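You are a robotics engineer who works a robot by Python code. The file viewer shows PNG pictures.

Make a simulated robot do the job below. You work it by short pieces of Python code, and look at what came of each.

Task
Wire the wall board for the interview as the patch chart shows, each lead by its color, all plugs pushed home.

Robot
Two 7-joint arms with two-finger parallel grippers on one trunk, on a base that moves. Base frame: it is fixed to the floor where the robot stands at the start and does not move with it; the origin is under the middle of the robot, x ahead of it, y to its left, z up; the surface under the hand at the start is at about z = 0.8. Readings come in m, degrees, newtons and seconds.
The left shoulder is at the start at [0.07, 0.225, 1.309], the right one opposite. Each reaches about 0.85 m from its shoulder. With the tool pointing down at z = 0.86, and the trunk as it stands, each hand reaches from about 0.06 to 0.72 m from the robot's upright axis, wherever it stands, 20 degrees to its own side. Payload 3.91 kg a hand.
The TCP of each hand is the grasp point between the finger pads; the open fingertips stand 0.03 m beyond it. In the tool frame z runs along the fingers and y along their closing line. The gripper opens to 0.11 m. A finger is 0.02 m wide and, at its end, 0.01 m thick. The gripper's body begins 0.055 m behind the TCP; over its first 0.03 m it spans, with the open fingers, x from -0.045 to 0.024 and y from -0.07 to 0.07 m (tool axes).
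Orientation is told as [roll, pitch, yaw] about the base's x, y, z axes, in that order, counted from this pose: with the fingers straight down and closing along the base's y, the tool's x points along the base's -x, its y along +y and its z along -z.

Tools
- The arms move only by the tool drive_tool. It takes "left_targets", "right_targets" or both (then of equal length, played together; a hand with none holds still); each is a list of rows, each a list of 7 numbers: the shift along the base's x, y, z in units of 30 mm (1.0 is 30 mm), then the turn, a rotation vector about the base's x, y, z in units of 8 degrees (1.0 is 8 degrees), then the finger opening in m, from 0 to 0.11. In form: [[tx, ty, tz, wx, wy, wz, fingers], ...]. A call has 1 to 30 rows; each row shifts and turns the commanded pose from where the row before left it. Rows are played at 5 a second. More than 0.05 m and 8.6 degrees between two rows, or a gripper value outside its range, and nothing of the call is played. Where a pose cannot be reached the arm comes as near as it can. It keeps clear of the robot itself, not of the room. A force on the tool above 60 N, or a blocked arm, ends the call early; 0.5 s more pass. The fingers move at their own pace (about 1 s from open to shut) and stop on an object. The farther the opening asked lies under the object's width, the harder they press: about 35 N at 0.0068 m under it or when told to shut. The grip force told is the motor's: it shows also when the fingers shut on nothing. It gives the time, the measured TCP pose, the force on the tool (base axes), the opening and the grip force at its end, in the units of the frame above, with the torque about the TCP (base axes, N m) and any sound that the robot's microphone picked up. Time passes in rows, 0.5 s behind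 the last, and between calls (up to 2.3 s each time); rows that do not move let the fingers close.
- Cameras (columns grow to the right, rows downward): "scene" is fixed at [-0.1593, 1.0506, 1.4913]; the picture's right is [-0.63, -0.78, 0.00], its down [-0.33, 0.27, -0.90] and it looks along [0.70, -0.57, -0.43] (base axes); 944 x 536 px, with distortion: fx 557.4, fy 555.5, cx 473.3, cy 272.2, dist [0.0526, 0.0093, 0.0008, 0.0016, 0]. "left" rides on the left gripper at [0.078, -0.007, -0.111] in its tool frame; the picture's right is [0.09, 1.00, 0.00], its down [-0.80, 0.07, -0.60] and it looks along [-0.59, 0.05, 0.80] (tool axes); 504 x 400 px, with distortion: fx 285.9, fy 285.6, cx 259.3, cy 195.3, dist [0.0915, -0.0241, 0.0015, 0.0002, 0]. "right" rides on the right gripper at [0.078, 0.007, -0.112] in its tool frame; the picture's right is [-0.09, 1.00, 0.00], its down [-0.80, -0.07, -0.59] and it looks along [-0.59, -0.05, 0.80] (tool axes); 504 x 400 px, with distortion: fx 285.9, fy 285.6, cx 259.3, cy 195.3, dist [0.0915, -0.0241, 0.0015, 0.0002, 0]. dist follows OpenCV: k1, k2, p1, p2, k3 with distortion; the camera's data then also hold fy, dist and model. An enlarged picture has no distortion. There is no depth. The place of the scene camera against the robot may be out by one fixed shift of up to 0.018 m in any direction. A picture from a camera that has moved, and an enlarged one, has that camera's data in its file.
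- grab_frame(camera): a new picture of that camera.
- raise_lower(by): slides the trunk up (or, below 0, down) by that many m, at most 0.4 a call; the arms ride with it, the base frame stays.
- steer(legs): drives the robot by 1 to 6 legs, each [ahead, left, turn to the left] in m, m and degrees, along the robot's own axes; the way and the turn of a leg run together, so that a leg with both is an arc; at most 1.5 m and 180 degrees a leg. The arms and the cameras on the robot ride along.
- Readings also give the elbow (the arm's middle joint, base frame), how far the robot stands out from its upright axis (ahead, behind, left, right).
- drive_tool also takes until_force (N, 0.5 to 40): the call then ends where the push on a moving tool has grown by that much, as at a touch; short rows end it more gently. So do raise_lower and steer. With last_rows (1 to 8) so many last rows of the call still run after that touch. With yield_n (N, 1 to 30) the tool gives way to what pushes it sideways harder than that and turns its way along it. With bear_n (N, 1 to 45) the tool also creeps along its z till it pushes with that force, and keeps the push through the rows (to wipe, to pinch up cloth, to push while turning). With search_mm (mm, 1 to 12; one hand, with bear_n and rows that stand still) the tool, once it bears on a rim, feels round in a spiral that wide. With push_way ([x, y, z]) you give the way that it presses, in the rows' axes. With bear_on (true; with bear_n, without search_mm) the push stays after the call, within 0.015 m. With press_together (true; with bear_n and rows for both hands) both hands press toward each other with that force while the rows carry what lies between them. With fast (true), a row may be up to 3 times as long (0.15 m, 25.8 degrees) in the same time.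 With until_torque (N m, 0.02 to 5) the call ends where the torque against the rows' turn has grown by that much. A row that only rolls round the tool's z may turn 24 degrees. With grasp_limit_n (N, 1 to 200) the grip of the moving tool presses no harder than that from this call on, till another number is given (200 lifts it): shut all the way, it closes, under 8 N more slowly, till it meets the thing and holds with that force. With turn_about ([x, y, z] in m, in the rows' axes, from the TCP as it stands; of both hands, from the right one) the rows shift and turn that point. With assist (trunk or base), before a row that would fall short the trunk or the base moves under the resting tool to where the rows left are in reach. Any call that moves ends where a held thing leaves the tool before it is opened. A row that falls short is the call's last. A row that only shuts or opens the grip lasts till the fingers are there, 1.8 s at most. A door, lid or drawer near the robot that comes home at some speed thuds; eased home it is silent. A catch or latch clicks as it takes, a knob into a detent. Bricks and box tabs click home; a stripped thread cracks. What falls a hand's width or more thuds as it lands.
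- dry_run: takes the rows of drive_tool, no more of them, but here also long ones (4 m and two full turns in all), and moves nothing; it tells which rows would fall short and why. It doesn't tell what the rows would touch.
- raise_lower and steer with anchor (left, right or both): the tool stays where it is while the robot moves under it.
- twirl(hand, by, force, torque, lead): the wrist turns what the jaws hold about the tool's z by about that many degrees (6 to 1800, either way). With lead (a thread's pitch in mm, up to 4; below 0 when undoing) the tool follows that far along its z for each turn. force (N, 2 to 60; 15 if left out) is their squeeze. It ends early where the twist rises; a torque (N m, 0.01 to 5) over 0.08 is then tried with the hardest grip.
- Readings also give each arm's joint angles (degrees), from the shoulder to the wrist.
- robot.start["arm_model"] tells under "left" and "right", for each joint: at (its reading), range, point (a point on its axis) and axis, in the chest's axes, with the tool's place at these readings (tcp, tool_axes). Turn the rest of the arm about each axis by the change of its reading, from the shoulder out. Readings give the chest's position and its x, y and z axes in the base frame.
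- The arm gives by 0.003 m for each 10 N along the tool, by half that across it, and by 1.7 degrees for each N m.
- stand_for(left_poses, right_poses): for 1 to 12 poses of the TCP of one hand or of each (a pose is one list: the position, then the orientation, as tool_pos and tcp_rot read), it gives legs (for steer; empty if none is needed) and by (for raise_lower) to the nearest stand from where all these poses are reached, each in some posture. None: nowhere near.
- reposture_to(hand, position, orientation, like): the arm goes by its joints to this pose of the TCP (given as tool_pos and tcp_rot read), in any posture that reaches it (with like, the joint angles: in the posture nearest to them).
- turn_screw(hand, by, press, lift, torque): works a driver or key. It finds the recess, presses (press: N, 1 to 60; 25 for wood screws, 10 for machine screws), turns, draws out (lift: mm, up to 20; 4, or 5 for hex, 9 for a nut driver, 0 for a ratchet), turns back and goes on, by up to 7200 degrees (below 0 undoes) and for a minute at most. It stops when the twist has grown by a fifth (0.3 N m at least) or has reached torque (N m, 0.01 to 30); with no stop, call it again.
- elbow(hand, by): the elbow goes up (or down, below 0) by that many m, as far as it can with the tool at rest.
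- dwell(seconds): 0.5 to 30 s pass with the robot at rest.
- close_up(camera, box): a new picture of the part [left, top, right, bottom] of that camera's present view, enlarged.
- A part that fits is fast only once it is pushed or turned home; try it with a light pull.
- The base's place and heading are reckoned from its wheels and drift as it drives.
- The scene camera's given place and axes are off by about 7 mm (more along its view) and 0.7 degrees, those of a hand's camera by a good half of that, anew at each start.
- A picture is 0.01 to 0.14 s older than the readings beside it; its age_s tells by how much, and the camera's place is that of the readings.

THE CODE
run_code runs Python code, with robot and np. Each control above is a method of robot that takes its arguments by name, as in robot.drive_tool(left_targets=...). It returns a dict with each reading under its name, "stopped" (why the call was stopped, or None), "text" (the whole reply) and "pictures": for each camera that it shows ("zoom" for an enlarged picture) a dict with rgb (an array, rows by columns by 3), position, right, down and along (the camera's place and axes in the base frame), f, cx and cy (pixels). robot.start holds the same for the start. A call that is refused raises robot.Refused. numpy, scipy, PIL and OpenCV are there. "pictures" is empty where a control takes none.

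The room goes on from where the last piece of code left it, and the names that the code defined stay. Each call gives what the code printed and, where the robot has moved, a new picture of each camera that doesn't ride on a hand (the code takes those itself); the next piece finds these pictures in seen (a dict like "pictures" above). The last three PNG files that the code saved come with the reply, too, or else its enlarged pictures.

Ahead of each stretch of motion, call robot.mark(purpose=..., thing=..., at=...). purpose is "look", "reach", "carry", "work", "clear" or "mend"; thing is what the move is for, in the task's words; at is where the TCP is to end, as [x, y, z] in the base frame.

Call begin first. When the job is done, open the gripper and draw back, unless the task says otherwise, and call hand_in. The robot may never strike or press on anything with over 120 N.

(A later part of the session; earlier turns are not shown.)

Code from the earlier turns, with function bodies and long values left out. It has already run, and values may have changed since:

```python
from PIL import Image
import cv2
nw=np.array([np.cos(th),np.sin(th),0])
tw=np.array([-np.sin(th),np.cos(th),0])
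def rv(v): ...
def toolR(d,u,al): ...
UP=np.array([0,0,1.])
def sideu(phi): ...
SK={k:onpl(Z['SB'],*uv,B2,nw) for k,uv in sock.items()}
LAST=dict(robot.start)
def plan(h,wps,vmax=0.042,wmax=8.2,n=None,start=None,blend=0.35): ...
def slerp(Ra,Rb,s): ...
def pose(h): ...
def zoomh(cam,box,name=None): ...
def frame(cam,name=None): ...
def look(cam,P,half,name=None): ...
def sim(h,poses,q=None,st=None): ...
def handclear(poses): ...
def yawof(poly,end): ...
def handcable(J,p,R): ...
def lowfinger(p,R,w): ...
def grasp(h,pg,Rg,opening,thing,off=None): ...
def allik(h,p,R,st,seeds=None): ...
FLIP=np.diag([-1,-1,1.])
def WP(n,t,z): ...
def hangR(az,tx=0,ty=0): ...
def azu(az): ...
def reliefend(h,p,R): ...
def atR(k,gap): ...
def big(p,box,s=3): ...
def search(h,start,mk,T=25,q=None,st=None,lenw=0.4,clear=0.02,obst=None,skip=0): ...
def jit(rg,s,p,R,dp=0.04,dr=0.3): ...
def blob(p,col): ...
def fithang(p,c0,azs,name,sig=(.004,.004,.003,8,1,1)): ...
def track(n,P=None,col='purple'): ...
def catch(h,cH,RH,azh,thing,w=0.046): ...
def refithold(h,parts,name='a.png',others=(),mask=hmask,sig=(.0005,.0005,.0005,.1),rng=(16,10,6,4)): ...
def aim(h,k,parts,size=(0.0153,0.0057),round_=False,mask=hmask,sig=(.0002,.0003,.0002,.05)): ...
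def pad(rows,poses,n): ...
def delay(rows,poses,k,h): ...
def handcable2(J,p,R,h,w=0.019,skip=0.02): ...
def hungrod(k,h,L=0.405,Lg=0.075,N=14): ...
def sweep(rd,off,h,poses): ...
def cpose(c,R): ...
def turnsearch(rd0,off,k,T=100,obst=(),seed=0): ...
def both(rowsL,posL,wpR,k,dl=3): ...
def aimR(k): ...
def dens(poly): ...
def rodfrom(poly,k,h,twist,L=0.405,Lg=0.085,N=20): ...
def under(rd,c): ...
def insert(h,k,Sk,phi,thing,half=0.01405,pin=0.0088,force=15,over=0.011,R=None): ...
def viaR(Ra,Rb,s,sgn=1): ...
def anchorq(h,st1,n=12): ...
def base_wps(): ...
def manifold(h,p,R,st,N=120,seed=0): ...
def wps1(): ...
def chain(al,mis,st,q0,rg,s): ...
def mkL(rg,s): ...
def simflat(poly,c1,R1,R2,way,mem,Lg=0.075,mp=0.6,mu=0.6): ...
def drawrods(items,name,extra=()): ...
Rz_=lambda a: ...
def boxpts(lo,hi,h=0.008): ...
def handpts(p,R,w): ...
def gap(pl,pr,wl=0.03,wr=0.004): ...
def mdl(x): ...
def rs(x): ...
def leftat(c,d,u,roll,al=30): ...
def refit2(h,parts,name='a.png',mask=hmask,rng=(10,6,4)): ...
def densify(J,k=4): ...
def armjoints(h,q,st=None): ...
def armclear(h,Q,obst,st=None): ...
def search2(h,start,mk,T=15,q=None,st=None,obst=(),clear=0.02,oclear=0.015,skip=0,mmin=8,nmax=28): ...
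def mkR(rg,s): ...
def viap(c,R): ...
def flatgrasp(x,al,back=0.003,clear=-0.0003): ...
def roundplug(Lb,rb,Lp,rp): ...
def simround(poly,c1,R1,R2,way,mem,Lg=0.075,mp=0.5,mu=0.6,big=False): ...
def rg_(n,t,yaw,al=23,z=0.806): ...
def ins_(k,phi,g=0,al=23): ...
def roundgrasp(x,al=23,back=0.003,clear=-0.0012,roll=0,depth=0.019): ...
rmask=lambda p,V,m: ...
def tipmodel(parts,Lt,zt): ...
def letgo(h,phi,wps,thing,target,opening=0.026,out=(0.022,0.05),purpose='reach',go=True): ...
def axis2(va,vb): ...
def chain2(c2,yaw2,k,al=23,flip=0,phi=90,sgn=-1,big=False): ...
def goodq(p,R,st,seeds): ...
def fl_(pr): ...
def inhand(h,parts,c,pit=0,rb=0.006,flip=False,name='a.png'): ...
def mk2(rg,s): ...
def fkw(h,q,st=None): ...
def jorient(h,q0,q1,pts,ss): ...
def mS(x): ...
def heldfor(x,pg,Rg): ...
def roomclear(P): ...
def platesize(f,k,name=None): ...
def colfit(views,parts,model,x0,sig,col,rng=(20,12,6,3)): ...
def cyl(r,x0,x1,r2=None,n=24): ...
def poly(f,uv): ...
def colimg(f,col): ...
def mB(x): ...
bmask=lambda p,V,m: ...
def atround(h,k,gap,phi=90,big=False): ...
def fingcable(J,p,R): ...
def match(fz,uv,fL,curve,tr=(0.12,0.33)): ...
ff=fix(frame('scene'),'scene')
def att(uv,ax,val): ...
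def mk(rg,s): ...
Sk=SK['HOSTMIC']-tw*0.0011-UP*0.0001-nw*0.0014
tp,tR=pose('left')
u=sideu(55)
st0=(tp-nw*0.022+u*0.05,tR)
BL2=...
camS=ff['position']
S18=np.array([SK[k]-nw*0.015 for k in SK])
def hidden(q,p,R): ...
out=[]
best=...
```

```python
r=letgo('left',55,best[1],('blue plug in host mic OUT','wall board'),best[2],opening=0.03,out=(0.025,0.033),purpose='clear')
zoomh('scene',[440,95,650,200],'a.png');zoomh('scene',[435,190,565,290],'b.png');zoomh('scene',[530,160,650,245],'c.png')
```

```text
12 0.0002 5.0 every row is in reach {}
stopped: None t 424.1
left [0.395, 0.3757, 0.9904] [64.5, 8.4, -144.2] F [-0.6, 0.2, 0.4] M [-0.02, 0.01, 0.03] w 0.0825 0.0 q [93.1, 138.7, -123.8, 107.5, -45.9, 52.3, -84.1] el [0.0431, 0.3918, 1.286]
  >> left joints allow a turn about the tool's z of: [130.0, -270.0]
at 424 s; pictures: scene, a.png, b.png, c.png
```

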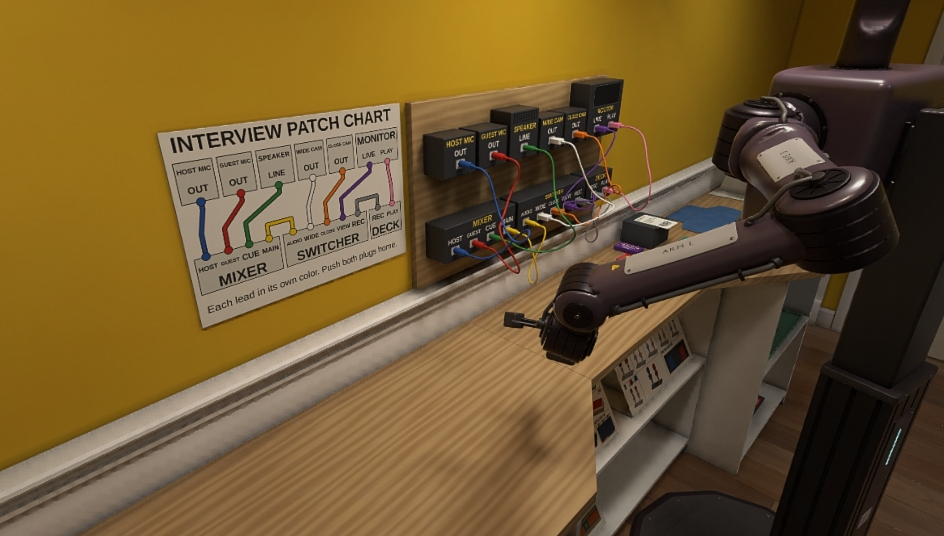

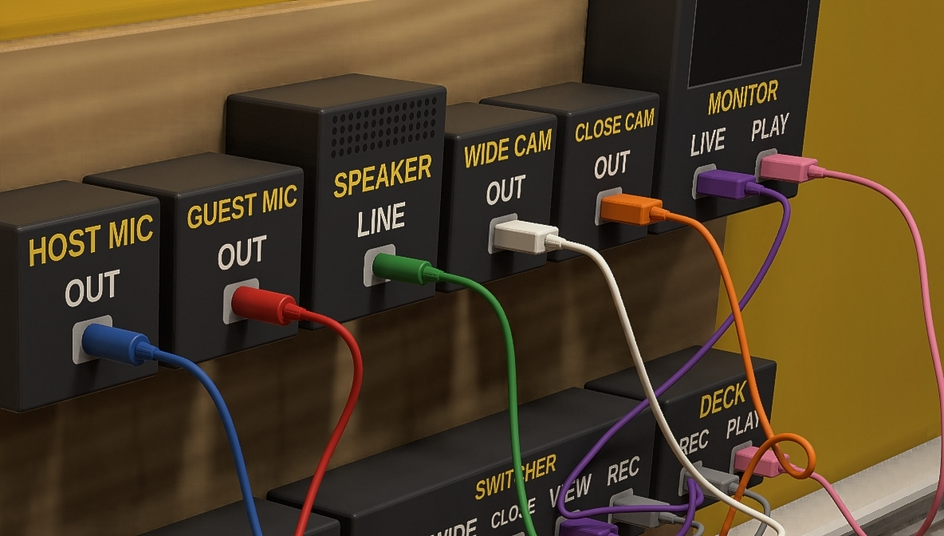

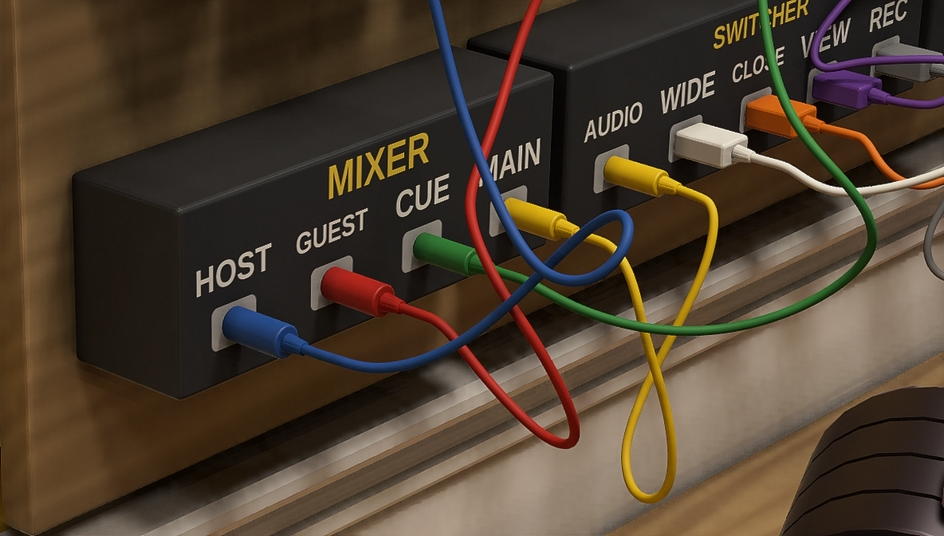

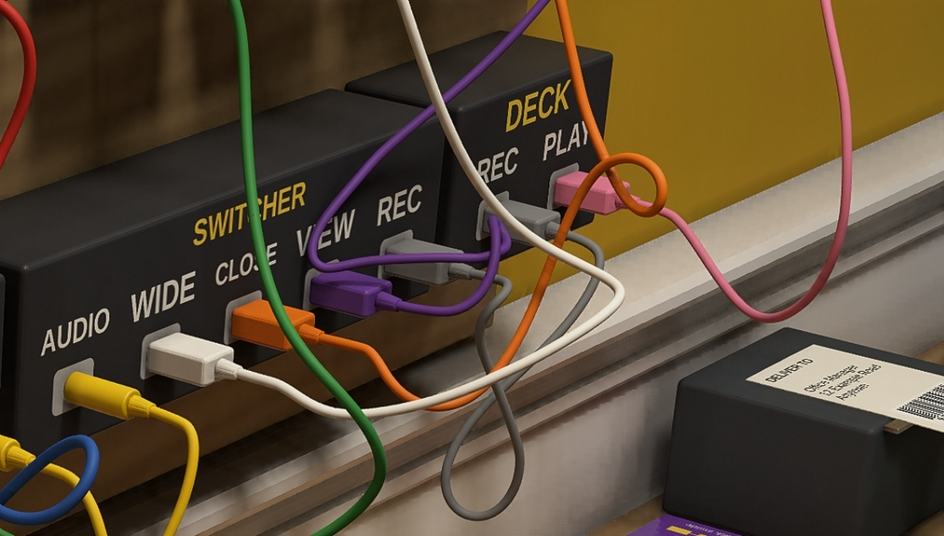

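```python
tiles=[]
for k in SK:
    p=look('scene',SK[k]-nw*0.014,16);im=cv2.resize(np.ascontiguousarray(p['rgb']),(378,214),interpolation=cv2.INTER_AREA);cv2.putText(im,k,(4,16),0,0.55,(0,255,255),1);tiles.append(im)
Image.fromarray(np.vstack([np.hstack(tiles[i:i+3]) for i in range(0,9,3)])).save('a.png')
Image.fromarray(np.vstack([np.hstack(tiles[i:i+3]) for i in range(9,18,3)])).save('b.png')
zoomh('scene',[150,100,420,330],'c.png');print(LAST['right_tool_pos'],LAST['right_grip_width'],LAST['left_grip_width'])
```

```text
[0.4858, -0.4246, 0.9872] 0.0305 0.0825
at 424 s; pictures: a.png, b.png, c.png
```

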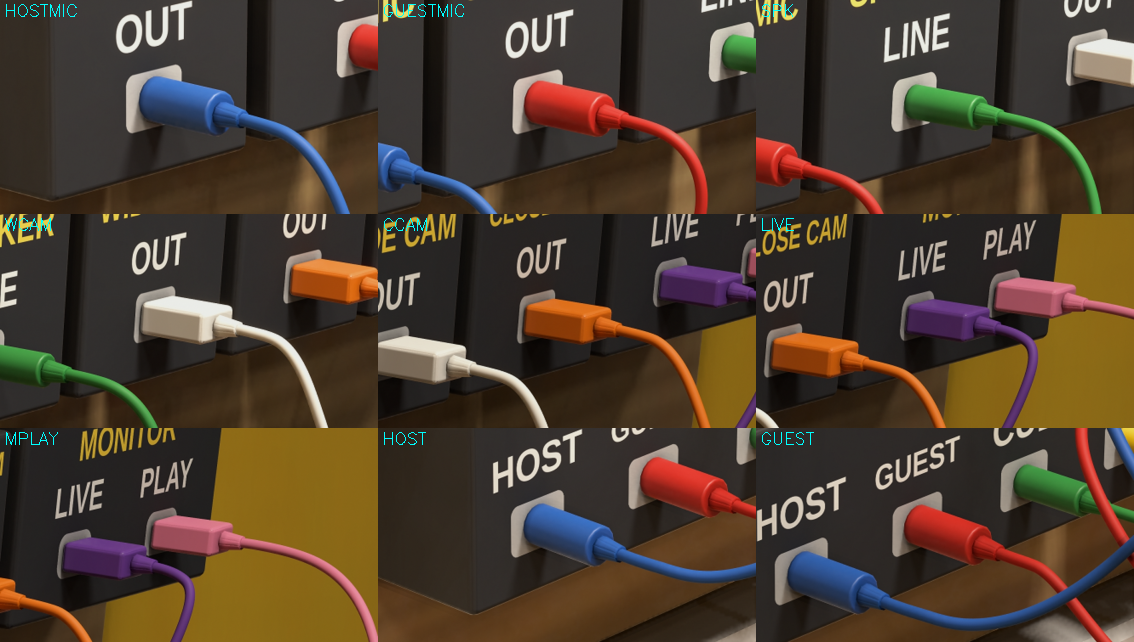

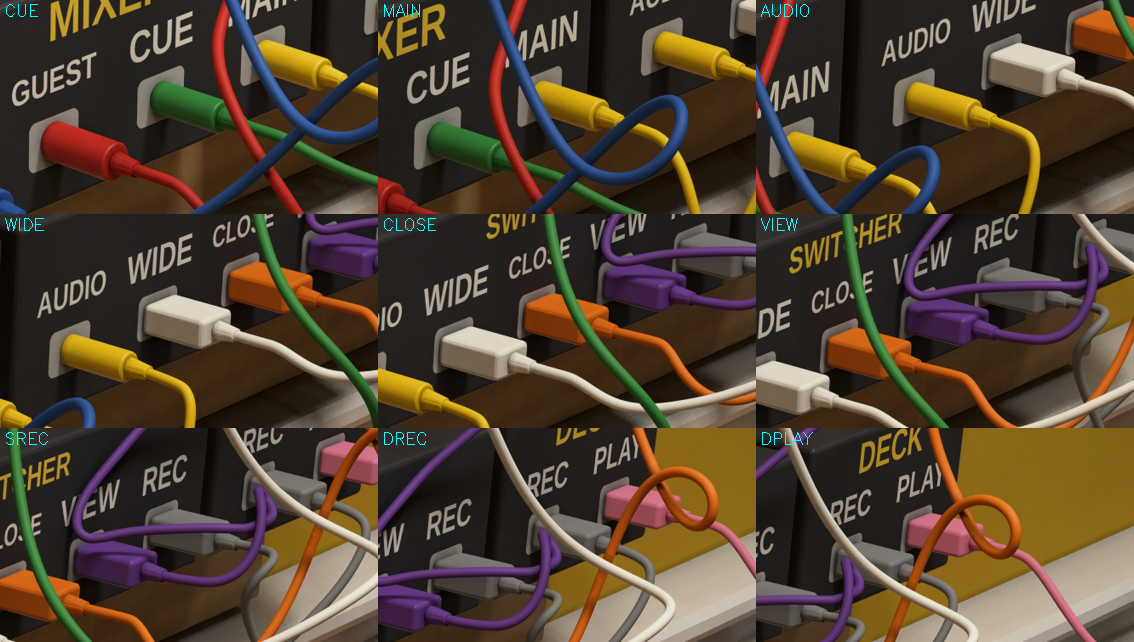

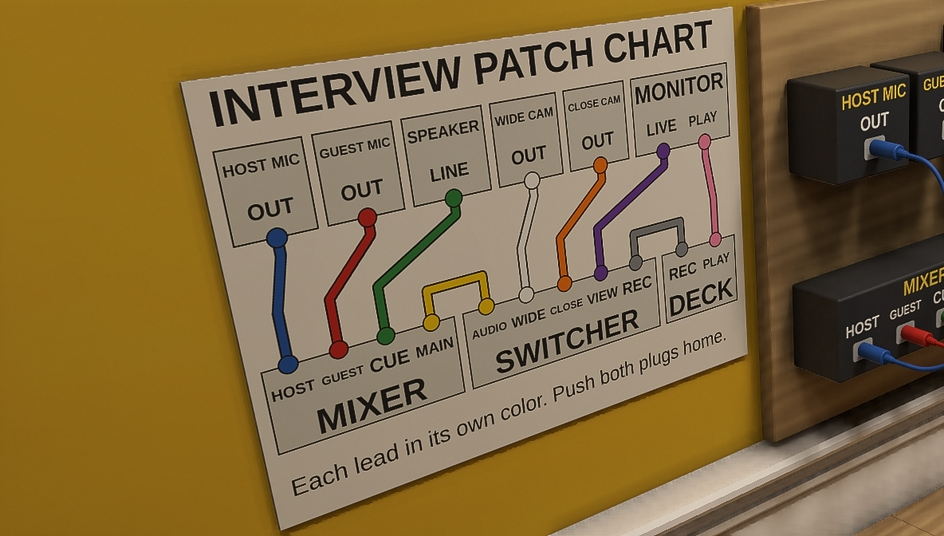

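Request:
hand_in()

```text
Handed in.
```

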